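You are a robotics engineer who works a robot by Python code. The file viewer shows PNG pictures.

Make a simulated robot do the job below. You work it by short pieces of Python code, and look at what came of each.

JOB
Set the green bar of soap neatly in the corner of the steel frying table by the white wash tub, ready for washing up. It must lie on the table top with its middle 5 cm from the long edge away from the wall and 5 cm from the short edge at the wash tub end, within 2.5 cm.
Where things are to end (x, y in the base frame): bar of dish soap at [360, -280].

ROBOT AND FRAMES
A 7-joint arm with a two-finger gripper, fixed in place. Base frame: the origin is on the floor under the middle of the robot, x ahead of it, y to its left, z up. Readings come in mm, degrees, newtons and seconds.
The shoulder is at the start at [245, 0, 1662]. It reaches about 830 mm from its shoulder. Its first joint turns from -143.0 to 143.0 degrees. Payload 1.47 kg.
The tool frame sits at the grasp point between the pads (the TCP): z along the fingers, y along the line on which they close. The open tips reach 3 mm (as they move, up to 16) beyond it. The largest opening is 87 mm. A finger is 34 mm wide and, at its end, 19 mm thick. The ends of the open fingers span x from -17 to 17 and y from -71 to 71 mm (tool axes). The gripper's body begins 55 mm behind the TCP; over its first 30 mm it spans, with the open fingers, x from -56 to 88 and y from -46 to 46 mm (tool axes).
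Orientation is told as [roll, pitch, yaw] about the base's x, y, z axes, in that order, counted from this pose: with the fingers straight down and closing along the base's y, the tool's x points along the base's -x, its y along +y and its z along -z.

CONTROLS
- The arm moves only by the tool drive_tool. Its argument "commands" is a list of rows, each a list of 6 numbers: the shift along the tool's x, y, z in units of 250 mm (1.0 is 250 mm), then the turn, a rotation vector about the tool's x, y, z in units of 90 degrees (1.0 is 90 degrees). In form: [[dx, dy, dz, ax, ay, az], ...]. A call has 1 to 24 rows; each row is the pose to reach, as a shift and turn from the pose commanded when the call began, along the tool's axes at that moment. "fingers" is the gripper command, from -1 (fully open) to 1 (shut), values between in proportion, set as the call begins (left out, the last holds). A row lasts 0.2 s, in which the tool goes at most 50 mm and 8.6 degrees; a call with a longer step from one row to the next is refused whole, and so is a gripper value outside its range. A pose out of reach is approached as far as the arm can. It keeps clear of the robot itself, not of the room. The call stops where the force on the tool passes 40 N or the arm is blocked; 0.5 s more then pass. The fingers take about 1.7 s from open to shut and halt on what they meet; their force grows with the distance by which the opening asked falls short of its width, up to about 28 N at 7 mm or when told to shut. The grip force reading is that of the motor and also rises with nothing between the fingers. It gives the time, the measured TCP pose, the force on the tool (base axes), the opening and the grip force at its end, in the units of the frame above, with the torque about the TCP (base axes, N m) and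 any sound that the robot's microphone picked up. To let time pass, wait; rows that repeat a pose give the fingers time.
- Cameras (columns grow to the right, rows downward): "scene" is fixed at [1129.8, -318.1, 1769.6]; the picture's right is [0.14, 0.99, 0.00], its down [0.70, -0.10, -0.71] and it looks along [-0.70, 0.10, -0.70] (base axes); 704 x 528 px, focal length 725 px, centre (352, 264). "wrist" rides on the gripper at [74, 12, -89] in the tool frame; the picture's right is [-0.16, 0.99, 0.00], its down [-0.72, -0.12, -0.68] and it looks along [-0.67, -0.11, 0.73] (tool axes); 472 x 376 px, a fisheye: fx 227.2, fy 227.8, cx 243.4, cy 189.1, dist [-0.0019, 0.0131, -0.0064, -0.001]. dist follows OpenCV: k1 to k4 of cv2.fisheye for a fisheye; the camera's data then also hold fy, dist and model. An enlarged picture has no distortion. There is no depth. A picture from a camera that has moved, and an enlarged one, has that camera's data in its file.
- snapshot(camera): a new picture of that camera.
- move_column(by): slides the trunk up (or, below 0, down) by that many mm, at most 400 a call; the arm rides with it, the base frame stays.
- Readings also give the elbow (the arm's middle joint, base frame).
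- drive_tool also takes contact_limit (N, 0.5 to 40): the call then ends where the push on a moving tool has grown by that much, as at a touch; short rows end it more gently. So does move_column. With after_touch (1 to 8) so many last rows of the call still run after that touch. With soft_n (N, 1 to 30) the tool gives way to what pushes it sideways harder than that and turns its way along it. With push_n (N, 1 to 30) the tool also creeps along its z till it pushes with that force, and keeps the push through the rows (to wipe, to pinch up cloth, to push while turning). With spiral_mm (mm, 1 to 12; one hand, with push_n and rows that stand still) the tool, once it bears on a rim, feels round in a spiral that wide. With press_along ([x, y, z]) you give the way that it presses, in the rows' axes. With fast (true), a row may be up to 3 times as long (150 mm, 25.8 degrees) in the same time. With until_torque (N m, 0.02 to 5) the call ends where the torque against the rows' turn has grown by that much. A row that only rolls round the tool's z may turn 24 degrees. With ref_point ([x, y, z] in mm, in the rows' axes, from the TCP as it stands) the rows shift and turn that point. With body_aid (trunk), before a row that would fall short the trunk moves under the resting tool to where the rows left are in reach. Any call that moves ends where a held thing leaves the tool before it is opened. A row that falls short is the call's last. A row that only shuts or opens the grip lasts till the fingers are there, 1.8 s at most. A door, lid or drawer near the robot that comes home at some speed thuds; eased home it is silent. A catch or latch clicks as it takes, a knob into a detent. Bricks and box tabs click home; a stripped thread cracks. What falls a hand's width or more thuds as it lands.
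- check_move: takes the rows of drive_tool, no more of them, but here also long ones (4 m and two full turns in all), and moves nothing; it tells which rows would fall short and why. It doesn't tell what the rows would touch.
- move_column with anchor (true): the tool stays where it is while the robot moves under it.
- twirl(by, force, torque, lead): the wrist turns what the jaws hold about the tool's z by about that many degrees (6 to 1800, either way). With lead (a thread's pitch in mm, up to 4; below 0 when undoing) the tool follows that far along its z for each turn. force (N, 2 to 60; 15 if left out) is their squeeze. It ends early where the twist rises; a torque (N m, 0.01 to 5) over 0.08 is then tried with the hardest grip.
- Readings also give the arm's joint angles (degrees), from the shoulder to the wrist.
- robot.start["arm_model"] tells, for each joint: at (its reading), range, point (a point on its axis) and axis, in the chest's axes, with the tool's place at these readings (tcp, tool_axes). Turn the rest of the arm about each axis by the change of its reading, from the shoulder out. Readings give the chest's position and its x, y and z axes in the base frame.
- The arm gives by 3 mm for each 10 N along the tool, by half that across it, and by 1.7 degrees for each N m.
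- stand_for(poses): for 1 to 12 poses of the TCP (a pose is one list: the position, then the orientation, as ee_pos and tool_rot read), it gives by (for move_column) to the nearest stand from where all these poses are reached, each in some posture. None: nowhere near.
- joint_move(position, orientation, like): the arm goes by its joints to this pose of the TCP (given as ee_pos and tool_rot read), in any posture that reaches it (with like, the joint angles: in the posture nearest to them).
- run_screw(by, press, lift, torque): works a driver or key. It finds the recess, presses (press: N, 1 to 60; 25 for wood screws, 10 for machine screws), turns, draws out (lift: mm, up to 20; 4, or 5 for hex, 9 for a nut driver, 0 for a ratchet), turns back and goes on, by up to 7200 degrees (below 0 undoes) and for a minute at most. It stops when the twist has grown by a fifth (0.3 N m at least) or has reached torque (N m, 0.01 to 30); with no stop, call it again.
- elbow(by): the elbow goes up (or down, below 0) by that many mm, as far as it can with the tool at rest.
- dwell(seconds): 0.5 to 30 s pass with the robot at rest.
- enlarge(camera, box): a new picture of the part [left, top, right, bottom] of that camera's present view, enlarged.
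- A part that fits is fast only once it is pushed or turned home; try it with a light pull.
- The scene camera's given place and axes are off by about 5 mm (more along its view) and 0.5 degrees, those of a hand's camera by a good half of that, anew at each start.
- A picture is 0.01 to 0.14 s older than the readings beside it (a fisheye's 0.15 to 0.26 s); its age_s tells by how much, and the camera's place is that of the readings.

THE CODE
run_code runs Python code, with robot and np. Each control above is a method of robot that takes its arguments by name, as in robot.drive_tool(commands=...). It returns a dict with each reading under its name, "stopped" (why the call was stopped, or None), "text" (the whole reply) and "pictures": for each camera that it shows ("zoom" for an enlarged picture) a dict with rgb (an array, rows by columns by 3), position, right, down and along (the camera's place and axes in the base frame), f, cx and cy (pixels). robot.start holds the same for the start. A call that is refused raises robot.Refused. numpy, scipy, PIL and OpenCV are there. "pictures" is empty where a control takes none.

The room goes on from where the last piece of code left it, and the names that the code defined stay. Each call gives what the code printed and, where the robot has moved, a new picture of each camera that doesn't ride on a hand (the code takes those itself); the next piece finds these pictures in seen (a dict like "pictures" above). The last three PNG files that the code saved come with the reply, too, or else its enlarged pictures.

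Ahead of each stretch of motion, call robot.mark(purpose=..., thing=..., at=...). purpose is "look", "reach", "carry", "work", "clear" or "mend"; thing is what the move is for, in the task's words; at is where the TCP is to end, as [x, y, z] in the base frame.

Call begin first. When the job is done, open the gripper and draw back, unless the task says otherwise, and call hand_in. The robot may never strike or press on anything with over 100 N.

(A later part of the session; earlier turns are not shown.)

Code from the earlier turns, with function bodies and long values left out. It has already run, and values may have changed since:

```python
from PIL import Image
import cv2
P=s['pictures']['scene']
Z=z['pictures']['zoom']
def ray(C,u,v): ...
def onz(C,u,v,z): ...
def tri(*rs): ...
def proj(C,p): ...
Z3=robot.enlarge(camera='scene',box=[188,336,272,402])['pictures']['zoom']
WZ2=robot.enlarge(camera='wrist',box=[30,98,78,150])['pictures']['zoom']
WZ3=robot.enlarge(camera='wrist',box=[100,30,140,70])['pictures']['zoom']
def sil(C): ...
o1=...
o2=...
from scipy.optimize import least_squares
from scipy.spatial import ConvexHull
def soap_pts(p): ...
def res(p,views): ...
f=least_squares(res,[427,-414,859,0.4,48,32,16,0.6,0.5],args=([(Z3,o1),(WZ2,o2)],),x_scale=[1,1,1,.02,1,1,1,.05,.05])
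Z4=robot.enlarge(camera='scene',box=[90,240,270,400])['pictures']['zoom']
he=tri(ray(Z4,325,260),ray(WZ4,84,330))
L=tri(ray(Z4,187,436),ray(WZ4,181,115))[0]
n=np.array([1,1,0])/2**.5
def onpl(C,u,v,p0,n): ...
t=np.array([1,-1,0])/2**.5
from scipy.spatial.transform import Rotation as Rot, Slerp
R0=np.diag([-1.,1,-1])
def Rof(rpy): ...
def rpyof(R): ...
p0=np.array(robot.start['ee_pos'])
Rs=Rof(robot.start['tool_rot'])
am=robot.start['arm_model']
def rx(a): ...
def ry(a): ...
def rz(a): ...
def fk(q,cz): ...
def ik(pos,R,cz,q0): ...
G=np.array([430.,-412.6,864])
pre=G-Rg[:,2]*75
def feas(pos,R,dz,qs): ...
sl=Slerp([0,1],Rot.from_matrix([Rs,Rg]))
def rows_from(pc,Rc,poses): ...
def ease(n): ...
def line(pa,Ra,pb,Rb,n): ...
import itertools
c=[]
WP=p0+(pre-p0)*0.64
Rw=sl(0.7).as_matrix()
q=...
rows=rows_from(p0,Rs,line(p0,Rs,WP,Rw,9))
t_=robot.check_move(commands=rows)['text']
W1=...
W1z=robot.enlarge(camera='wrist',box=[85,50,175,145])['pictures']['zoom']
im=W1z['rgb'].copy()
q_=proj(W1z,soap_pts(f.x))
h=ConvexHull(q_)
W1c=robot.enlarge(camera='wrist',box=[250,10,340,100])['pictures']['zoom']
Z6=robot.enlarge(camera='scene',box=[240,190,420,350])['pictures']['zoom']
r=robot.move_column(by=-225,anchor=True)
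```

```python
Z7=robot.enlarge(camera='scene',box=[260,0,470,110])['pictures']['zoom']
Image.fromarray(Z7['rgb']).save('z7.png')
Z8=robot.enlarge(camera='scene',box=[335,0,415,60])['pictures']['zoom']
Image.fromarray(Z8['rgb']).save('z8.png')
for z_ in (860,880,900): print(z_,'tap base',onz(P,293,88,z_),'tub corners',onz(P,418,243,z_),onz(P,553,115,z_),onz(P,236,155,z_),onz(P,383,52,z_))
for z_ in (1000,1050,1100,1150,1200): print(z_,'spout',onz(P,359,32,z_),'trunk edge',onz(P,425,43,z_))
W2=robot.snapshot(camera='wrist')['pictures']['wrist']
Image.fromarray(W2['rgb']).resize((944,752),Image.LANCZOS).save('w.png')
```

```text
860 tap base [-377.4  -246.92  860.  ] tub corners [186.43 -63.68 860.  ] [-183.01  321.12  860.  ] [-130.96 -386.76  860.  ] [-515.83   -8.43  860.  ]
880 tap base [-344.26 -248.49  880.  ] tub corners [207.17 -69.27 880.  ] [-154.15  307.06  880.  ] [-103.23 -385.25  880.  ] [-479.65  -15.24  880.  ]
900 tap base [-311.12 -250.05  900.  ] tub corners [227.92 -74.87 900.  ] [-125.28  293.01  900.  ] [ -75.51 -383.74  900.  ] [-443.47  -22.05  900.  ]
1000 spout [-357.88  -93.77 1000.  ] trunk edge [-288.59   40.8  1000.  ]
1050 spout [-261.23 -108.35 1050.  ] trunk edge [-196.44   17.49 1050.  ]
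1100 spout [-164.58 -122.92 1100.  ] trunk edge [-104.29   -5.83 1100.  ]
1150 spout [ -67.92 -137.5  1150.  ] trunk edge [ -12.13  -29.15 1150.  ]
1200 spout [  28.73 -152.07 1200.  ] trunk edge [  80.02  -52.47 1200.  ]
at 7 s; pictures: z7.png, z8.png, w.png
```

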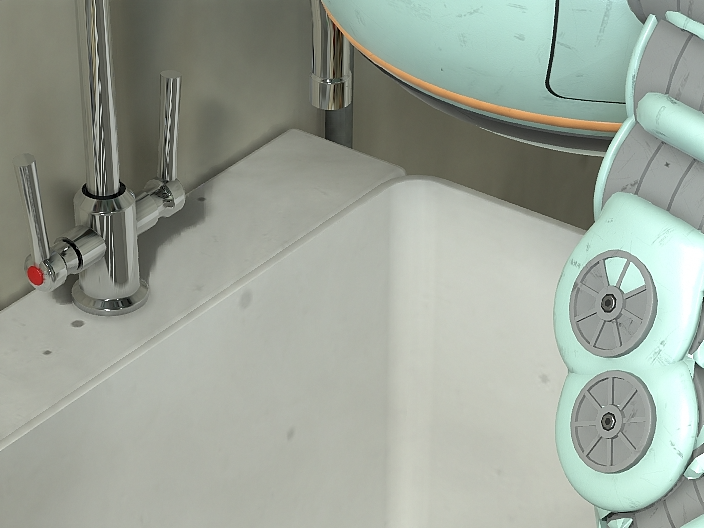

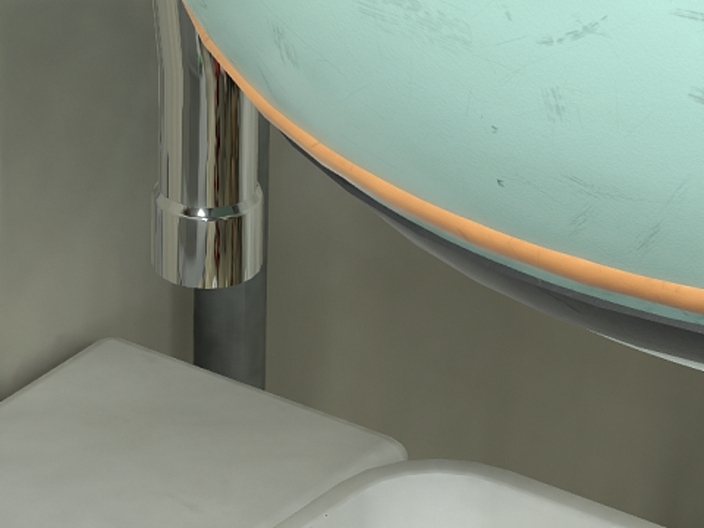

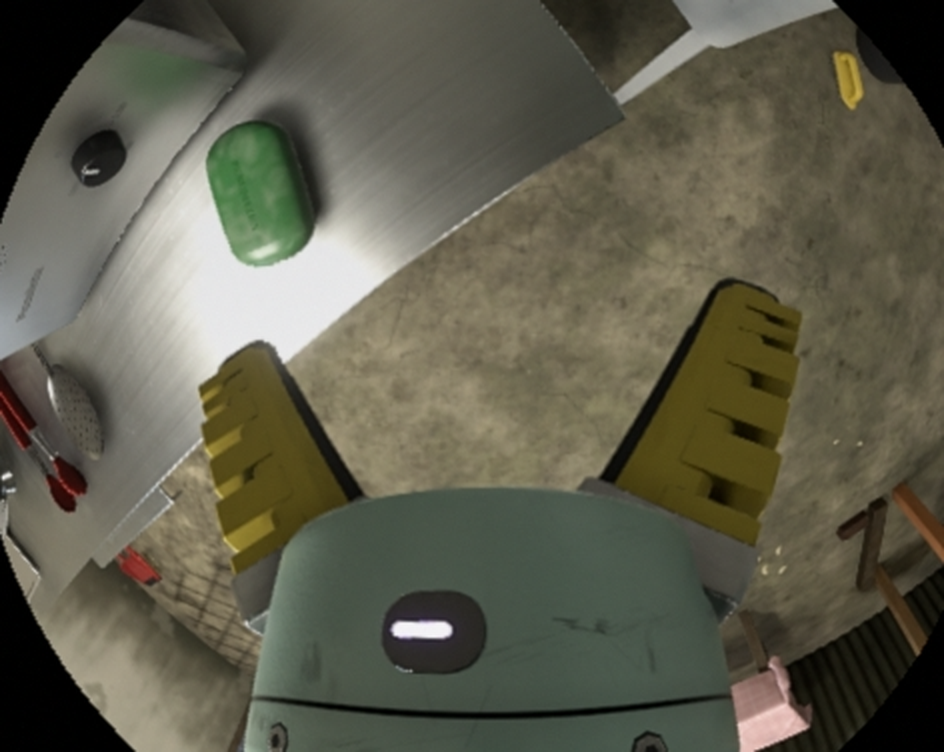

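```python
ring=[(Z8,187,5),(Z8,225,62),(Z8,300,140),(Z8,400,198),(Z8,500,243),(Z8,600,276),(Z8,700,298),(Z7,560,123),(Z7,618,127)]
s_=least_squares(lambda p:[np.hypot(*onz(C,u,v,p[0])[:2])-p[1] for C,u,v in ring],[1230,130]);print('ring z,r',s_.x,s_.fun)
a=tri(ray(W1z,433/2,416/2),ray(WZ2,181,236));b=tri(ray(W1z,563/2,698/2),ray(WZ2,301,316));print(a,b)
d=b[0]-a[0];print('wrist-wrist heading',np.degrees(np.arctan2(d[1],d[0])),(a[0]+b[0])/2)
a=tri(ray(W1z,433/2,416/2),ray(Z3,281,154));b=tri(ray(W1z,563/2,698/2),ray(Z3,374,298));print(a,b)
d=b[0]-a[0];print('wrist-scene heading',np.degrees(np.arctan2(d[1],d[0])),(a[0]+b[0])/2)
print('corner ww',tri(ray(W1c,266,299),ray(WZ3,245,286)),'ws',tri(ray(W1c,266,299),ray(Z,631,134)))
o3=np.array([(286,378),(293,335),(322,290),(370,257),(420,239),(465,236),(520,246),(580,270),(632,303),(660,345),(730,500),(800,680),(803,725),(793,765),(765,797),(725,822),(650,842),(605,845),(550,835),(505,808),(478,778),(390,610),(300,425)],float)/2
f2=least_squares(res,f.x,args=([(Z3,o1),(WZ2,o2),(W1z,o3)],),x_scale=[1,1,1,.02,1,1,1,.05,.05])
print(f2.x,np.degrees(f2.x[3]),np.std(f2.fun))
print('knob',tri(ray(W1,89/2,173/2),ray(Z4,371,295)))
```

```text
ring z,r [1242.51  153.14] [ 0.28 -0.62  0.48 -0.22  0.14  0.21 -0.71  1.12 -0.67]
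(array([ 409.45, -415.27,  880.18]), [np.float64(0.6287473993808352), np.float64(0.6287473993809465)]) (array([ 445.84, -399.53,  879.26]), [np.float64(0.3619931826733239), np.float64(0.36199318267330405)])
wrist-wrist heading 23.394713219533788 [ 427.64 -407.4   879.72]
(array([ 408.46, -421.8 ,  872.67]), [np.float64(0.9877750308096201), np.float64(0.9877750308095796)]) (array([ 446.13, -404.48,  873.28]), [np.float64(1.0932455490007549), np.float64(1.093245549000723)])
wrist-scene heading 24.701004677176194 [ 427.3  -413.14  872.98]
corner ww (array([ 356.17, -209.33,  847.16]), [np.float64(0.18409629820930587), np.float64(0.18409629820934142)]) ws (array([ 355.8 , -211.51,  843.9 ]), [np.float64(2.7431585795902538), np.float64(2.7431585795902067)])
[ 428.18 -412.29  858.29    0.45   44.55   28.39   19.65    0.68    0.6 ] 26.028065289911886 1.269616748285649
knob (array([ 409.91, -465.3 ,  944.66]), [np.float64(0.15386730954549913), np.float64(0.15386730954531538)])
at 7 s; pictures: none, as the robot has not moved
```

```python
Rg=Rof([0,26,24.5]);G=np.array([427.6,-411.,866]);pre=G-Rg[:,2]*75
pc,Rc=WP,Rw
rows=rows_from(pc,Rc,line(pc,Rc,pre,Rg,6))
t_=robot.check_move(commands=rows)['text'];print(t_)
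if 'would fall short' not in t_:
    robot.mark(purpose='reach',thing='green bar of soap',at=[float(x) for x in G])
    r=robot.drive_tool(commands=rows);print(r['text'],pre);pc,Rc=pre,Rg
    W3=robot.snapshot(camera='wrist')['pictures']['wrist']
    Image.fromarray(W3['rgb']).resize((944,752),Image.LANCZOS).save('w.png')
    u,v=proj(W3,[428,-411,862])
    W3z=robot.enlarge(camera='wrist',box=[int(u-70),int(max(v-70,0)),int(u+70),int(v+70)])['pictures']['zoom']
    im=W3z['rgb'].copy(); q_=proj(W3z,soap_pts(f2.x));h=ConvexHull(q_)
    cv2.polylines(im,[q_[h.vertices].round().astype(np.int32)],True,(255,0,0),1)
    Image.fromarray(im).resize((944,944),Image.LANCZOS).save('w3z.png');print(im.shape)
```

```text
every row is in reach
clock: 9.1
ee_pos: [456.5, -393.5, 933.0]
tool_rot: [0.0, 26.1, 24.7]
wrist_force: [-0.5, -0.8, -0.6]
torque: [0.04, 0.0, 0.02]
finger_gap: 86.9
gripper_force: 0.0
joint angles: [67.4, 23.3, -12.1, 1.1, -32.2, -29.0, -63.4]
elbow: [441.5, -245.2, 1194.4]
joints allow a turn about the tool's z of: [240.0, -110.0]
trunk travel left (down, up): [-727.0, 513.0]
chest position: [-0.1, 0.5, 1351.4]
chest axes: [[1.0, 0.0, 0.0], [0.0, 1.0, 0.0001], [0.0, -0.0001, 1.0]] [ 457.52 -397.37  933.41]
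(472, 472, 3)
at 9 s; pictures: scene, w.png, w3z.png
```

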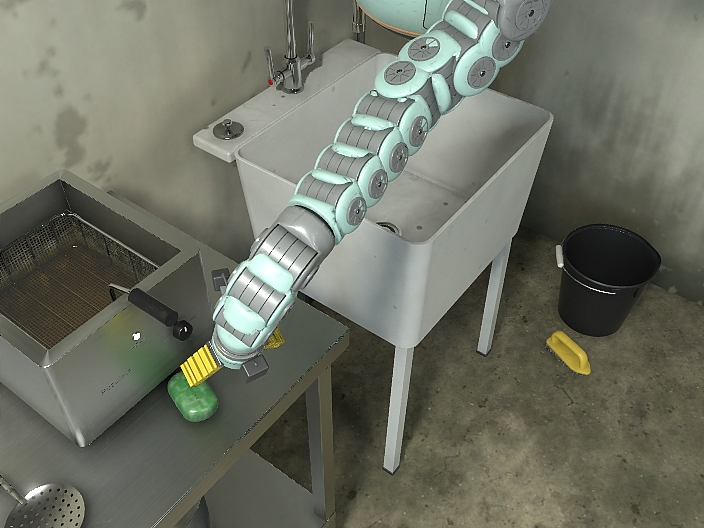

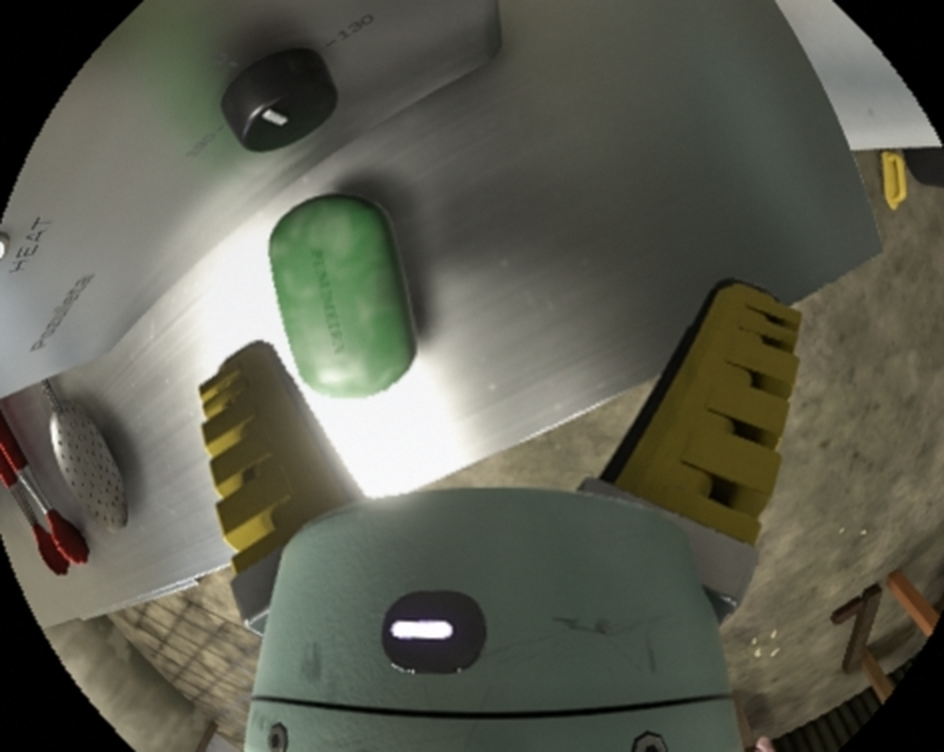

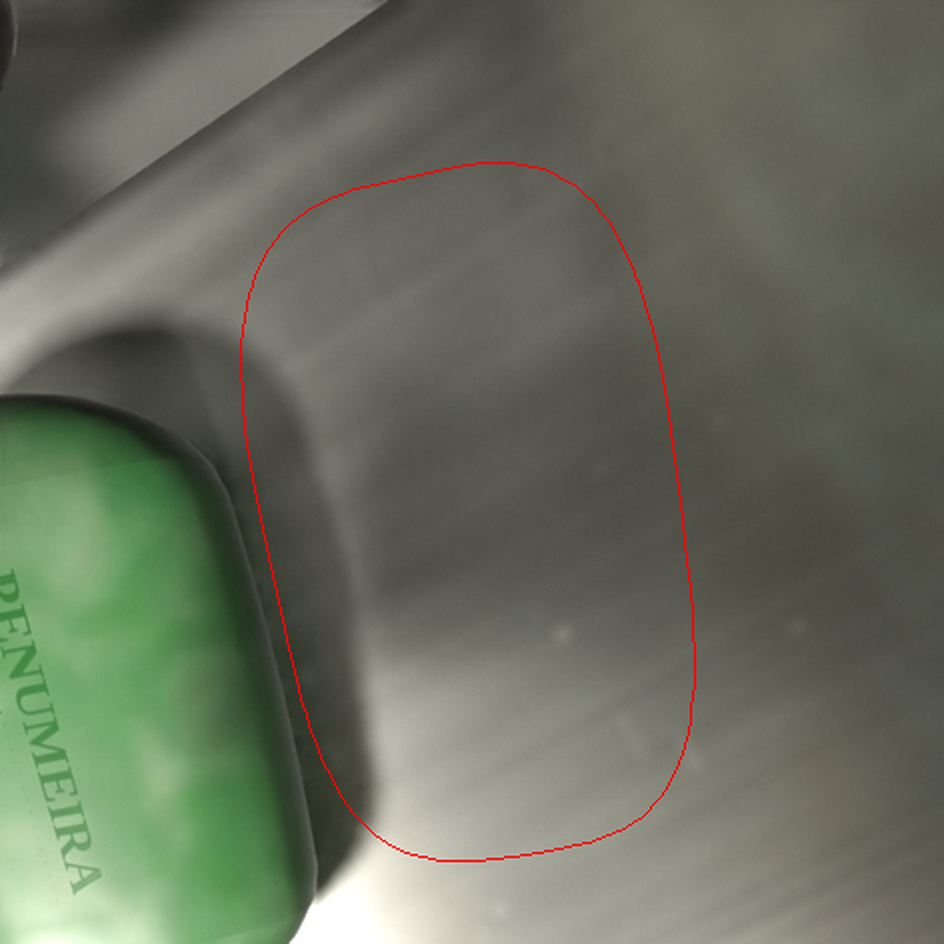

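```python
W4z=robot.enlarge(camera='wrist',box=[106,82,236,212])['pictures']['zoom']
Image.fromarray(W4z['rgb']).resize((944,944),Image.LANCZOS).save('w4z.png')
Z9=robot.enlarge(camera='scene',box=[150,362,238,428])['pictures']['zoom']
Image.fromarray(Z9['rgb']).save('z9.png')
Z10=robot.enlarge(camera='scene',box=[90,240,350,435])['pictures']['zoom']
Image.fromarray(Z10['rgb']).save('z10.png')
print(proj(Z10,he[0]),proj(Z10,[410.5,-465.1,944.9]))
```

```text
[222.33 214.83] [259.69 242.79]
at 9 s; pictures: w4z.png, z9.png, z10.png
```

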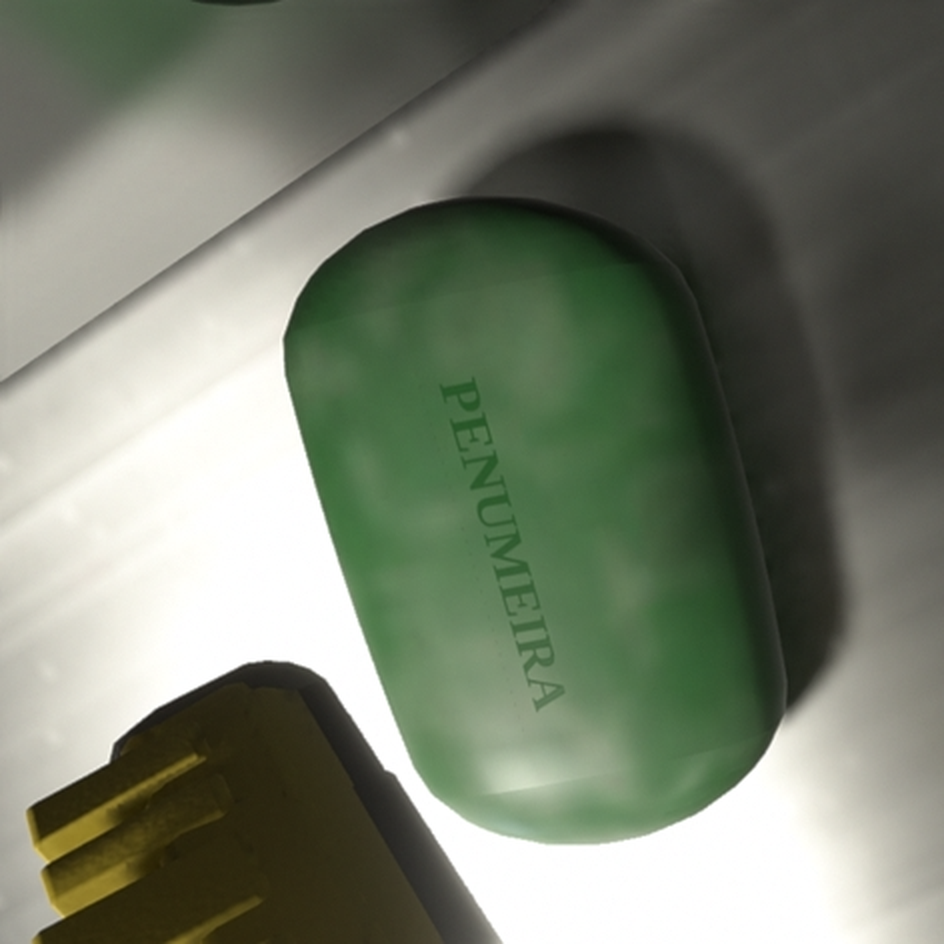

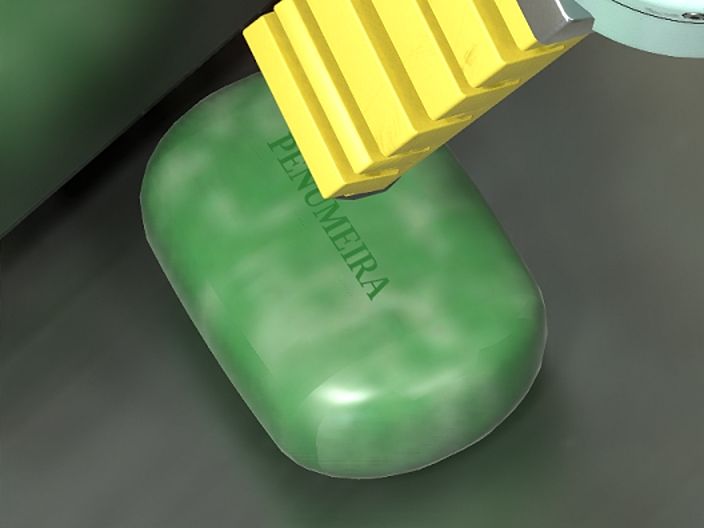

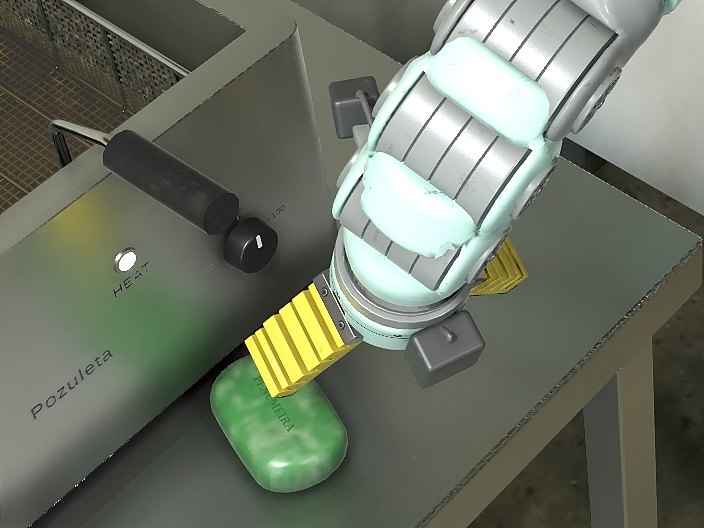

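```python
a=tri(ray(W4z,459/2,392/2),ray(Z9,280,143));b=tri(ray(W4z,549/2,697/2),ray(Z9,379,291));print(a,b)
d=b[0]-a[0];print('heading',np.degrees(np.arctan2(d[1],d[0])),(a[0]+b[0])/2,np.linalg.norm(d))
for z_ in (873,876,879):
    A_,B_=onz(W4z,459/2,392/2,z_),onz(W4z,549/2,697/2,z_);d=B_-A_;print(z_,(A_+B_)/2,np.degrees(np.arctan2(d[1],d[0])),np.linalg.norm(d))
o4=np.array([(283,345),(297,297),(325,260),(368,229),(430,205),(480,197),(535,199),(600,218),(650,243),(680,270),(697,305),(740,480),(786,680),(783,718),(765,755),(735,787),(690,815),(640,836),(590,845),(540,842),(480,826),(440,802),(415,770),(350,580),(288,385)],float)/2
o5=np.array([(140,195),(147,160),(175,120),(215,92),(255,74),(450,148),(530,265),(547,315),(541,365),(520,405),(480,440),(430,466),(365,479),(325,475),(290,458),(265,425),(205,335),(148,240)],float)
f3=least_squares(res,f2.x+np.r_[45,-45,np.zeros(7)],args=([(Z9,o5),(W4z,o4)],),x_scale=[1,1,1,.02,1,1,1,.05,.05])
print(f3.x,np.degrees(f3.x[3]),np.std(f3.fun))
print('n,t soap',f3.x[:3]@n,f3.x[:3]@t,'handle',he[0]@n,he[0]@t,'front',L@n)
print('knob',tri(ray(W3,275/2,118/2),ray(Z4,371,295)),tri(ray(W3,275/2,118/2),ray(W1,89/2,173/2)))
print('corner',tri(ray(W3,882/2,252/2),ray(W1c,266,299)),tri(ray(W3,882/2,252/2),ray(WZ3,245,286)))
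# hand model overlay
pm=np.array(r['ee_pos']);Rm=Rof(r['tool_rot'])
def box(x,y,z_): return np.array(list(itertools.product(x,y,z_)),float)
im=Z10['rgb'].copy()
for bx in (box((58,90),(-3,29),(-116,-84)),box((-56,-30),(-17,17),(-96,-64))):
    q_=proj(Z10,pm+bx@Rm.T);h=ConvexHull(q_);cv2.polylines(im,[q_[h.vertices].round().astype(np.int32)],True,(255,0,0),1)
for pt in fk(r['joint angles'],r['chest position'][2])[2][8:]:
    cv2.circle(im,tuple(int(x) for x in proj(Z10,pt)),int(45*Z10['f']/((pt-Z10['position'])@Z10['along'])),(0,0,255),1)
Image.fromarray(im).resize((1056,792),Image.LANCZOS).save('ov.png')
```

```text
(array([ 450.62, -473.62,  874.77]), [np.float64(3.3366414857548983), np.float64(3.3366414857549382)]) (array([ 487.06, -454.45,  875.8 ]), [np.float64(3.3976696012676193), np.float64(3.3976696012677263)])
heading 27.757848114657932 [ 468.84 -464.03  875.29] 41.18467240294766
873 [ 469.93 -461.37  873.  ] 27.430231615201066 41.33170408730558
876 [ 469.18 -460.2   876.  ] 27.4302316152011 40.609542687993304
879 [ 468.43 -459.03  879.  ] 27.4302316152011 39.887381288681084
code4:15: RuntimeWarning: divide by zero encountered in power
  sp=lambda t,e:np.sign(t)*np.abs(t)**e
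code4:15: RuntimeWarning: invalid value encountered in multiply
  sp=lambda t,e:np.sign(t)*np.abs(t)**e
Traceback (most recent call last):
  File "code18", line 8, in <module>
    f3=least_squares(res,f2.x+np.r_[45,-45,np.zeros(7)],args=([(Z9,o5),(W4z,o4)],),x_scale=[1,1,1,.02,1,1,1,.05,.05])
  File "code4", line 22, in res
    q=proj(C,pts);H=ConvexHull(q).equations
                    ~~~~~~~~~~^^^
ValueError: Points cannot contain NaN
at 9 s; pictures: none, as the robot has not moved
```

```python
f3=least_squares(lambda p:res(np.r_[p,0.66,0.6],[(Z9,o5),(W4z,o4)]),np.r_[469,-461,f2.x[2:7]],x_scale=[1,1,1,.02,1,1,1],bounds=([400,-500,840,0,35,20,14],[500,-400,880,1,55,35,22]))
print(f3.x,np.degrees(f3.x[3]),np.std(f3.fun))
print('n,t soap',f3.x[:3]@n,f3.x[:3]@t,'handle',he[0]@n,he[0]@t,'front',L@n)
print('knob',tri(ray(W3,275/2,118/2),ray(Z4,371,295)),tri(ray(W3,275/2,118/2),ray(W1,89/2,173/2)))
print('corner',tri(ray(W3,882/2,252/2),ray(W1c,266,299)),tri(ray(W3,882/2,252/2),ray(WZ3,245,286)))
pm=np.array(r['ee_pos']);Rm=Rof(r['tool_rot'])
def box(x,y,z_): return np.array(list(itertools.product(x,y,z_)),float)
im=Z10['rgb'].copy()
for bx in (box((58,90),(-3,29),(-116,-84)),box((-56,-30),(-17,17),(-96,-64))):
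    q_=proj(Z10,pm+bx@Rm.T);h=ConvexHull(q_);cv2.polylines(im,[q_[h.vertices].round().astype(np.int32)],True,(255,0,0),1)
for pt in fk(r['joint angles'],r['chest position'][2])[2][8:]:
    cv2.circle(im,tuple(int(x) for x in proj(Z10,pt)),int(45*Z10['f']/((pt-Z10['position'])@Z10['along'])),(0,0,255),1)
Image.fromarray(im).resize((1056,792),Image.LANCZOS).save('ov.png')
print(fk(r['joint angles'],r['chest position'][2])[0])
```

```text
[ 469.42 -463.15  860.68    0.46   44.59   29.58   14.  ] 26.64230600292577 2.5154449418565714
n,t soap 4.433738619940736 659.4326157691803 handle 35.572971197673475 684.0150134752121 front -53.08410589834239
knob (array([ 409.57, -463.91,  941.83]), [np.float64(2.481995392130474), np.float64(2.4819953921306612)]) (array([ 411.06, -455.94,  951.02]), [np.float64(1.360513476878447), np.float64(1.3605134768784626)])
corner (array([ 357.24, -209.18,  847.25]), [np.float64(1.2404322975715794), np.float64(1.240432297571613)]) (array([ 357.37, -209.02,  847.06]), [np.float64(1.0577629938120976), np.float64(1.0577629938121274)])
[ 457.06 -394.65  931.86]
at 9 s; pictures: ov.png
```

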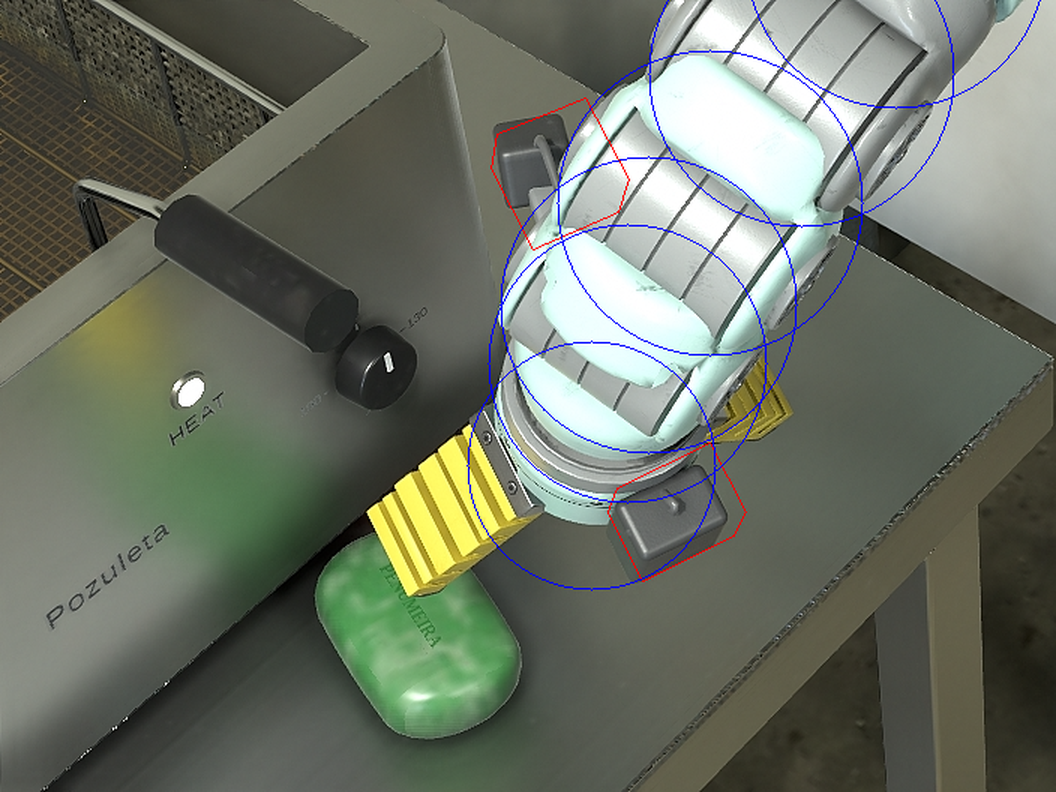

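```python
def nt(nn,tt,z_): return n*nn+t*tt+np.array([0,0,z_])
ang=np.linspace(0,2*np.pi,24,endpoint=False)
HP=np.array([nt(nn,682+14*np.cos(a_),1082+14*np.sin(a_)) for nn in np.linspace(-40,39,9) for a_ in ang])
KP=np.array([nt(nn,617+20*np.cos(a_),942+20*np.sin(a_)) for nn in (-50,-42,-33) for a_ in ang])
BOX={'cam':((40,92),(-4,30),(-116,-76)),'box':((-57,-30),(-18,18),(-98,-60)),'fing':((-17,17),(-76,76),(-70,4))}
def clear(pos,R,q=None,cz=None):
    out={}
    for on,OP in (('H',HP),('K',KP)):
        l=(OP-pos)@R;ds=[]
        for k,b_ in BOX.items():
            b_=np.array(b_);ds.append(np.linalg.norm(np.maximum(0,np.maximum(b_[:,0]-l,l-b_[:,1])),axis=1).min())
        rr=np.maximum(0,np.hypot(l[:,0],l[:,1])-45);zz=np.maximum(0,np.maximum(l[:,2]+52,-225-l[:,2]));ds.append(np.hypot(rr,zz).min())
        if q is not None:
            pts=fk(q,cz)[2][:-2];ds.append(np.linalg.norm(pts[:,None]-OP[None],axis=2).min()-52)
        out[on]=np.round(ds)
    out['front']=round(min(((pos+box(*b_)@R.T)@n).min() for b_ in BOX.values())+49)
    return out
qn=np.array(r['joint angles']);cz=r['chest position'][2]
for th in (29,32,35):
    Rg=Rof([0,th,27.3]);G=np.array([469.,-460,868])
    for dz in (-100,-125,-150,-175,-200):
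        q,e=ik(G,Rg,cz+dz,qn);print(th,dz,q.round(),round(e,1),clear(G,Rg,q,cz+dz))
    print(robot.stand_for(poses=[[float(x) for x in list(G)+[0,th,27.3]],[float(x) for x in list(G-Rg[:,2]*55)+[0,th,27.3]]])['text'])
```

```text
29 -100 [ 53.  26.  -1.   0. -29. -27. -74.] 25.0 {'H': array([ 60., 134., 131.,  20.,  17.]), 'K': array([ 18., 103.,  51.,  30.,  97.]), 'front': 13}
29 -125 [ 53.  27.  -1.   0. -29. -28. -75.] 19.9 {'H': array([ 60., 134., 131.,  20.,  16.]), 'K': array([ 18., 103.,  51.,  30.,  97.]), 'front': 13}
29 -150 [ 53.  28.  -1.   0. -28. -29. -76.] 15.7 {'H': array([ 60., 134., 131.,  20.,  15.]), 'K': array([ 18., 103.,  51.,  30.,  97.]), 'front': 13}
29 -175 [ 53.  29.  -1.   0. -28. -30. -78.] 12.3 {'H': array([ 60., 134., 131.,  20.,  15.]), 'K': array([ 18., 103.,  51.,  30.,  97.]), 'front': 13}
29 -200 [ 53.  30.  -1.   0. -28. -32. -79.] 9.7 {'H': array([ 60., 134., 131.,  20.,  15.]), 'K': array([ 18., 103.,  51.,  30.,  98.]), 'front': 13}
by: None
32 -100 [ 52.  26.  -1.   0. -32. -27. -72.] 27.4 {'H': array([ 58., 138., 132.,  29.,  25.]), 'K': array([ 22., 106.,  53.,  34., 101.]), 'front': 17}
32 -125 [ 52.  27.  -1.   0. -31. -28. -74.] 22.1 {'H': array([ 58., 138., 132.,  29.,  24.]), 'K': array([ 22., 106.,  53.,  34., 101.]), 'front': 17}
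32 -150 [ 52.  28.  -1.   0. -31. -29. -75.] 17.7 {'H': array([ 58., 138., 132.,  29.,  24.]), 'K': array([ 22., 106.,  53.,  34., 102.]), 'front': 17}
32 -175 [ 52.  29.  -2.   0. -31. -31. -76.] 14.2 {'H': array([ 58., 138., 132.,  29.,  24.]), 'K': array([ 22., 106.,  53.,  34., 102.]), 'front': 17}
32 -200 [ 52.  30.  -2.   0. -31. -32. -78.] 11.5 {'H': array([ 58., 138., 132.,  29.,  24.]), 'K': array([ 22., 106.,  53.,  34., 103.]), 'front': 17}
by: None
35 -100 [ 51.  25.  -1.   0. -34. -27. -71.] 30.0 {'H': array([ 57., 143., 133.,  39.,  32.]), 'K': array([ 27., 108.,  54.,  37., 106.]), 'front': 17}
35 -125 [ 51.  26.  -1.   0. -34. -28. -72.] 24.6 {'H': array([ 57., 143., 133.,  39.,  32.]), 'K': array([ 27., 108.,  54.,  37., 106.]), 'front': 17}
35 -150 [ 51.  27.  -2.   0. -34. -29. -74.] 20.0 {'H': array([ 57., 143., 133.,  39.,  32.]), 'K': array([ 27., 108.,  54.,  37., 106.]), 'front': 17}
35 -175 [ 51.  28.  -2.   0. -34. -31. -75.] 16.3 {'H': array([ 57., 143., 133.,  39.,  32.]), 'K': array([ 27., 108.,  54.,  37., 107.]), 'front': 17}
35 -200 [ 51.  29.  -2.   0. -34. -32. -77.] 13.4 {'H': array([ 57., 143., 133.,  39.,  32.]), 'K': array([ 27., 108.,  54.,  37., 107.]), 'front': 17}
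by: None
at 9 s; pictures: scene
```

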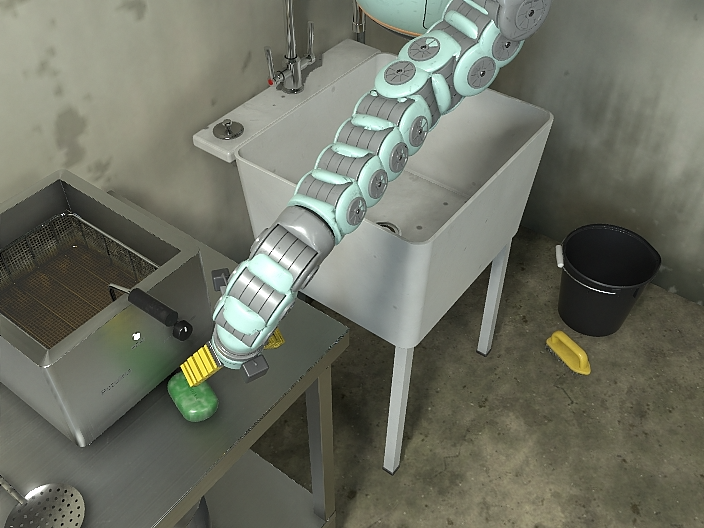

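```python
def Rgr(th,ph,yw): return rz(np.radians(yw))@rx(np.radians(-ph))@ry(np.radians(th))@R0
S=np.array([469.,-460,0]);vy=np.array([-np.sin(np.radians(27.3)),np.cos(np.radians(27.3)),0])
for th,ph,yw,off in [(26,0,27.3,0),(26,3,34,4),(26,4,35,4),(24,4,35,4),(24,5,35,5),(24,3,37,5),(24,6,33,3),(22,5,36,4),(24,8,30,0)]:
    Rg=Rgr(th,ph,yw);G=S+vy*off+[0,0,869]
    es=[round(ik(G,Rg,cz+dz,qn)[1],1) for dz in (-100,-125,-150,-175,-200,-250)]
    q,e=ik(G,Rg,cz-175,qn)
    print(th,ph,yw,off,np.array(es),q.round(),clear(G,Rg,q,cz-175),robot.stand_for(poses=[[float(x) for x in list(G)+list(rpyof(Rg))]])['text'])
```

```text
26 0 27.3 0 [22.7 17.7 13.6 10.4  8.1  6. ] [ 54.  29.  -1.   0. -26. -30. -79.] {'H': array([ 61., 128., 129.,   9.,   6.]), 'K': array([ 14., 100.,  49.,  27.,  93.]), 'front': 7} by: None
26 3 34 4 [6.4 1.2 0.  0.  0.  0. ] [ 73.  29. -15.  -0. -27. -30. -77.] {'H': array([ 65., 128., 127.,  17.,  11.]), 'K': array([12., 99., 48., 26., 93.]), 'front': 8} by: -300.0
26 4 35 4 [3.2 0.  0.  0.  0.  0. ] [ 78.  28. -18.   1. -29. -31. -77.] {'H': array([ 66., 128., 126.,  19.,  13.]), 'K': array([11., 99., 48., 25., 93.]), 'front': 9} by: -300.0
24 4 35 4 [2.2 0.  0.  0.  0.  0. ] [ 79.  28. -18.   2. -28. -31. -79.] {'H': array([ 67., 125., 126.,  13.,   7.]), 'K': array([ 8., 97., 47., 23., 89.]), 'front': 5} by: -300.0
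24 5 35 5 [0. 0. 0. 0. 0. 0.] [ 83.  28. -20.   2. -29. -31. -78.] {'H': array([ 69., 125., 125.,  15.,  10.]), 'K': array([ 8., 97., 47., 23., 89.]), 'front': 5} by: -300.0
24 3 37 5 [1.7 0.  0.  0.  0.  0. ] [ 80.  28. -18.   2. -28. -31. -80.] {'H': array([ 66., 126., 126.,  13.,   7.]), 'K': array([ 8., 97., 46., 23., 89.]), 'front': 4} by: -300.0
24 6 33 3 [0.5 0.  0.  0.  0.  0. ] [ 81.  27. -19.   3. -30. -31. -76.] {'H': array([ 70., 124., 124.,  14.,   9.]), 'K': array([ 8., 98., 47., 23., 89.]), 'front': 6} by: -300.0
22 5 36 4 [0. 0. 0. 0. 0. 0.] [ 84.  27. -20.   3. -29. -31. -81.] {'H': array([ 70., 122., 125.,   9.,   4.]), 'K': array([ 5., 95., 45., 21., 85.]), 'front': 1} by: -300.0
24 8 30 0 [1.3 0.  0.  0.  0.  0. ] [ 79.  26. -18.   4. -32. -32. -75.] {'H': array([ 73., 124., 123.,  15.,   9.]), 'K': array([ 8., 98., 48., 24., 89.]), 'front': 7} by: -300.0
at 9 s; pictures: scene
```

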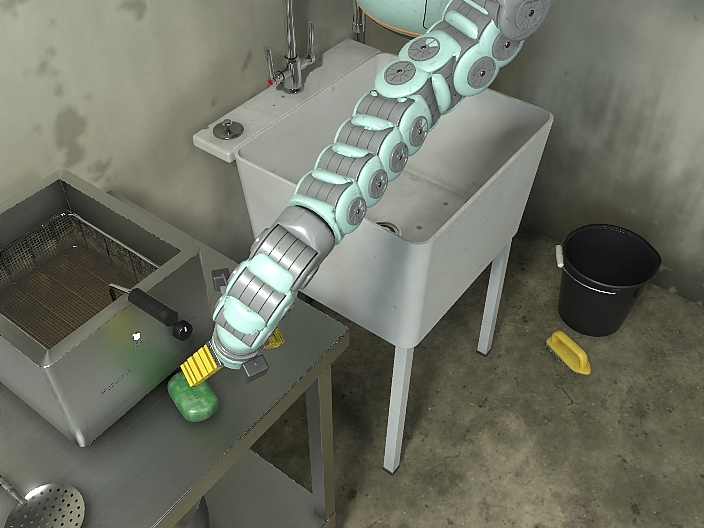

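```python
Rg=Rgr(30,4,36);G=S+vy*4+[0,0,870]
for dz in (-125,-150,-175):
    q,e=ik(G,Rg,cz+dz,qn);print(dz,q.round(),round(e,1),clear(G,Rg,q,cz+dz))
    q,e=ik(pm,Rm,cz+dz,qn);print('  here',q.round(),round(e,1),clear(pm,Rm,q,cz+dz))
    Rp=Rgr(30,4,45)
    for pos in ([358,-281,870],[358,-281,905],[385,-250,950]):
        q,e=ik(np.array(pos,float),Rp,cz+dz,q);print('  place',q.round(),round(e,1))
robot.mark(purpose='reach',thing='green bar of soap',at=[float(x) for x in G])
r=robot.move_column(by=-150,anchor=True);print(r['text'])
Z7=robot.enlarge(camera='scene',box=[260,0,560,220])['pictures']['zoom']
Image.fromarray(Z7['rgb']).save('z7.png')
W5z=robot.enlarge(camera='wrist',box=[106,82,236,212])['pictures']['zoom']
Image.fromarray(W5z['rgb']).resize((944,944),Image.LANCZOS).save('w5z.png')
```

```text
-125 [ 61.  27.  -7.  -1. -33. -27. -75.] 0.0 {'H': array([ 62., 133., 127.,  31.,  24.]), 'K': array([ 18., 102.,  49.,  30., 100.]), 'front': 16}
  here [ 88.  24. -28.   7. -42. -39. -72.] 0.0 {'H': array([65., 96., 65., 36., 39.]), 'K': array([ 87., 123.,  43.,  68., 152.]), 'front': 46}
  place [  49.    3.  -27.   32.  -87.  -32. -134.] 0.0
  place [  44.    5.  -25.   33.  -91.  -35. -140.] 0.0
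  place [  32.    9.  -22.   34. -101.  -39. -142.] 0.0
-150 [ 71.  28. -14.  -0. -34. -29. -74.] 0.0 {'H': array([ 62., 133., 127.,  31.,  24.]), 'K': array([ 18., 102.,  49.,  30., 100.]), 'front': 16}
  here [ 93.  27. -30.   5. -34. -39. -68.] 0.0 {'H': array([65., 96., 65., 36., 39.]), 'K': array([ 87., 123.,  43.,  68., 152.]), 'front': 46}
  place [  46.    5.  -28.   33.  -92.  -33. -138.] 0.0
  place [  43.    7.  -25.   34.  -96.  -36. -144.] 0.0
  place [  31.   10.  -22.   34. -107.  -39. -146.] 0.0
-175 [ 76.  28. -18.   0. -33. -30. -75.] 0.0 {'H': array([ 62., 133., 127.,  31.,  24.]), 'K': array([ 18., 102.,  49.,  30., 100.]), 'front': 16}
  here [ 95.  30. -31.   4. -25. -39. -66.] 0.0 {'H': array([65., 96., 65., 36., 39.]), 'K': array([ 87., 123.,  43.,  68., 152.]), 'front': 46}
  place [ 82.  37. -36. -15.  -6. -24. -53.] 101.8
  place [ 91.  37. -36.  -9.  -4. -31. -62.] 115.0
  place [ 90.  37. -36.  -3.  -1. -39. -62.] 123.9
clock: 12.0
ee_pos: [456.6, -393.7, 933.1]
tool_rot: [0.0, 25.9, 24.6]
wrist_force: [0.0, -0.6, -0.2]
torque: [0.05, 0.01, 0.01]
finger_gap: 86.9
gripper_force: 0.1
joint angles: [91.2, 26.0, -29.8, 5.8, -36.3, -39.3, -69.9]
elbow: [418.9, -242.7, 1122.7]
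trunk travel left (down, up): [-577.0, 663.0]
chest position: [0.4, -0.7, 1202.9]
chest axes: [[1.0, 0.0, 0.0], [0.0, 1.0, 0.0], [0.0, 0.0, 1.0]]
at 12 s; pictures: scene, z7.png, w5z.png
```

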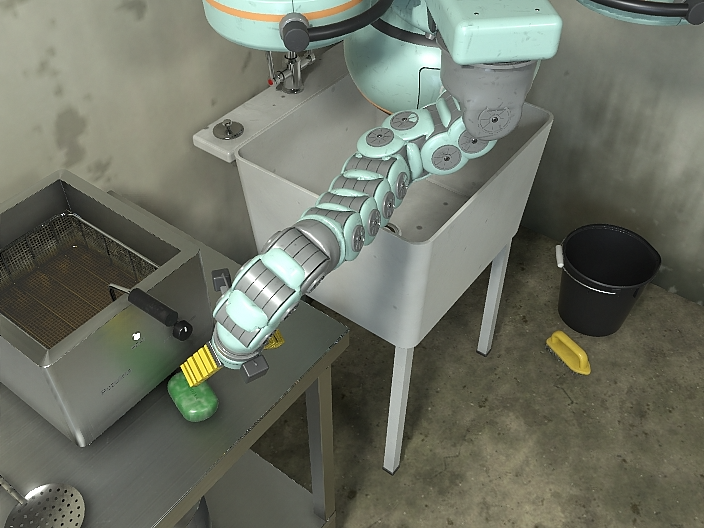

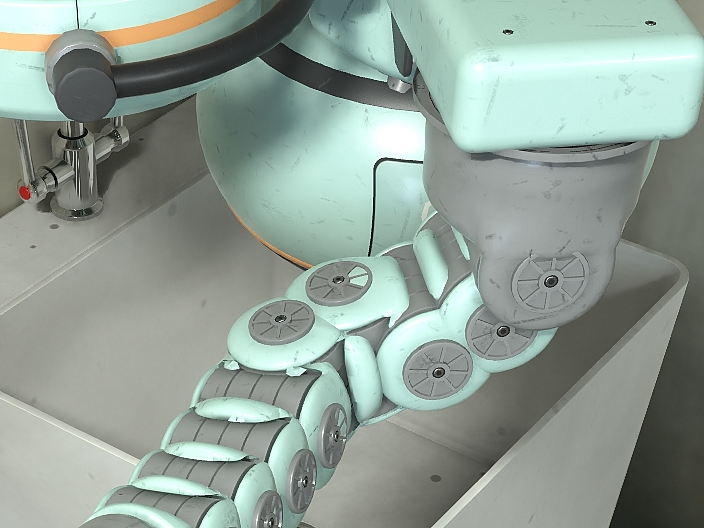

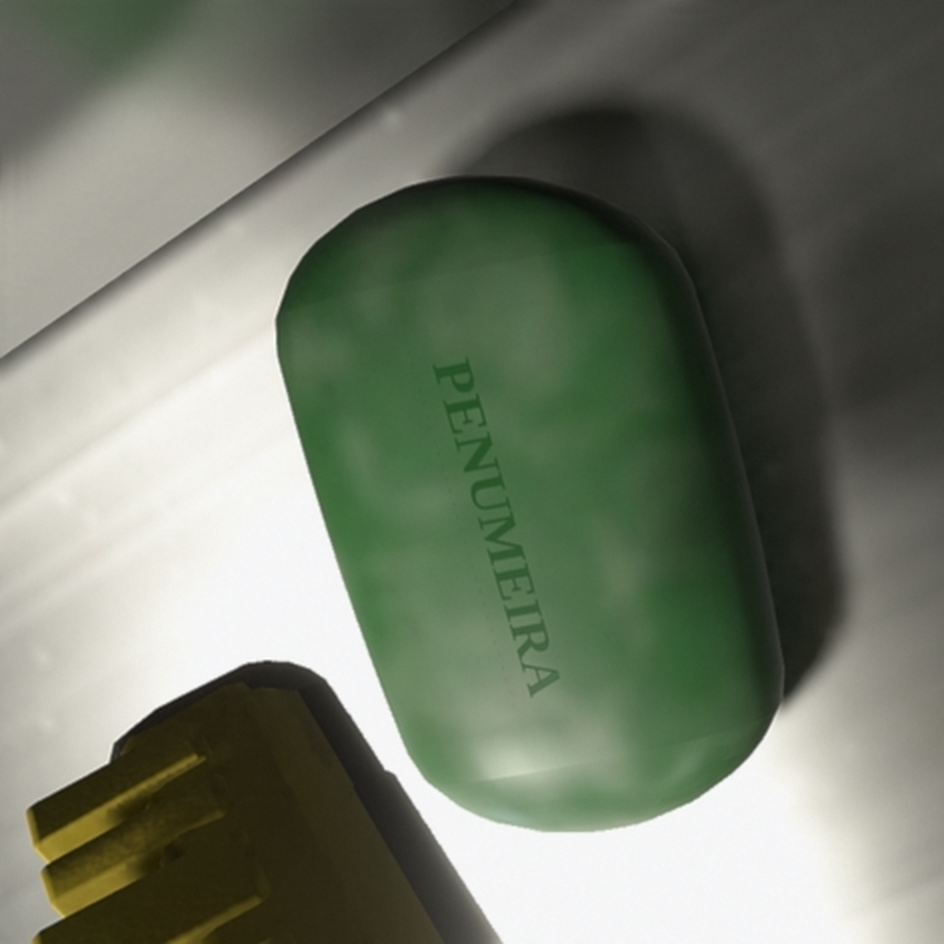

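```python
for z_ in (876,879):
    A_,B_=onz(W5z,452/2,372/2,z_),onz(W5z,543/2,682/2,z_);d=B_-A_;print(z_,(A_+B_)/2,np.degrees(np.arctan2(d[1],d[0])),np.linalg.norm(d))
def cur(r): return np.array(r['ee_pos']),Rof(r['tool_rot'])
def bez(ctrl,Ra,Rb,n_):
    sl=Slerp([0,1],Rot.from_matrix([Ra,Rb]));out=[]
    for s in ease(n_):
        c=[np.array(x,float) for x in ctrl]
        while len(c)>1:c=[a+(b-a)*s for a,b in zip(c,c[1:])]
        out.append((c[0],sl(min(s,1)).as_matrix()))
    return out
pc,Rc=cur(r);cz=r['chest position'][2];q=np.array(r['joint angles'])
pre=G+np.array([11,9,32.])
path=bez([pc,(pc+pre)/2+[6,2,0],pre],Rc,Rg,5)
ok=True
for p_,R_ in path+[(G,Rg)]:
    q,e=ik(p_,R_,cz,q);c_=clear(p_,R_,q,cz);print(p_,q.round(),round(e,1),c_);ok&=min(c_['H'].min(),c_['K'].min(),c_['front'])>12
t_=robot.check_move(commands=rows_from(pc,Rc,path+[(G,Rg)]))['text'];print(t_)
if ok and 'would fall short' not in t_:
    robot.mark(purpose='reach',thing='green bar of soap',at=[float(x) for x in G])
    r=robot.drive_tool(commands=rows_from(pc,Rc,path));print(r['text'],pre,rpyof(Rg))
    W6=robot.snapshot(camera='wrist')['pictures']['wrist']
    Image.fromarray(W6['rgb']).resize((944,752),Image.LANCZOS).save('w.png')
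    u,v=proj(W6,[469,-460,866])
    W6z=robot.enlarge(camera='wrist',box=[int(u-85),int(max(v-85,0)),int(u+85),int(v+85)])['pictures']['zoom']
    Image.fromarray(W6z['rgb']).resize((944,944),Image.LANCZOS).save('w6z.png')
    Z10=robot.enlarge(camera='scene',box=[70,250,330,445])['pictures']['zoom']
    Image.fromarray(Z10['rgb']).save('z10.png')
```

```text
876 [ 467.41 -461.63  876.  ] 27.361535422501753 40.98664525481084
879 [ 466.69 -460.43  879.  ] 27.36153542250174 40.257777822893715
[ 461.42 -401.35  928.37] [ 89.  26. -28.   5. -35. -38. -70.] 0.0 {'H': array([59., 97., 69., 33., 36.]), 'K': array([ 81., 122.,  46.,  65., 149.]), 'front': 45}
[ 467.52 -412.97  921.41] [ 86.  27. -26.   4. -34. -37. -71.] 0.0 {'H': array([52., 99., 75., 31., 34.]), 'K': array([ 74., 121.,  49.,  61., 145.]), 'front': 42}
[ 472.87 -426.3   913.69] [ 82.  28. -23.   3. -33. -34. -72.] 0.0 {'H': array([ 45., 103.,  83.,  29.,  30.]), 'K': array([ 66., 119.,  49.,  56., 139.]), 'front': 39}
[ 476.43 -438.76  906.73] [ 78.  28. -21.   1. -33. -32. -73.] 0.0 {'H': array([ 39., 107.,  90.,  28.,  27.]), 'K': array([ 58., 116.,  48.,  51., 133.]), 'front': 34}
[ 478.17 -447.45  902.  ] [ 76.  28. -18.   1. -33. -31. -74.] 0.0 {'H': array([ 36., 110.,  95.,  27.,  25.]), 'K': array([ 52., 113.,  46.,  47., 128.]), 'front': 30}
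[ 467.17 -456.45  870.  ] [ 71.  27. -14.   0. -34. -29. -75.] 0.0 {'H': array([ 62., 133., 127.,  31.,  24.]), 'K': array([ 18., 102.,  49.,  30., 100.]), 'front': 16}
every row is in reach
clock: 13.6
ee_pos: [477.7, -449.4, 901.1]
tool_rot: [-4.6, 29.8, 33.7]
wrist_force: [0.1, 0.9, 0.2]
torque: [0.02, 0.02, 0.01]
finger_gap: 86.9
gripper_force: 0.1
joint angles: [74.2, 30.0, -17.5, -1.6, -29.9, -29.5, -72.0]
elbow: [447.8, -262.9, 1130.5]
joints allow a turn about the tool's z of: [260.0, -100.0]
trunk travel left (down, up): [-577.0, 663.0]
chest position: [0.5, -0.7, 1203.2]
chest axes: [[1.0, 0.0, 0.0001], [0.0, 1.0, 0.0], [-0.0001, 0.0, 1.0]] [ 478.17 -447.45  902.  ] [-4.62 29.92 33.69]
at 14 s; pictures: scene, w.png, w6z.png, z10.png
```

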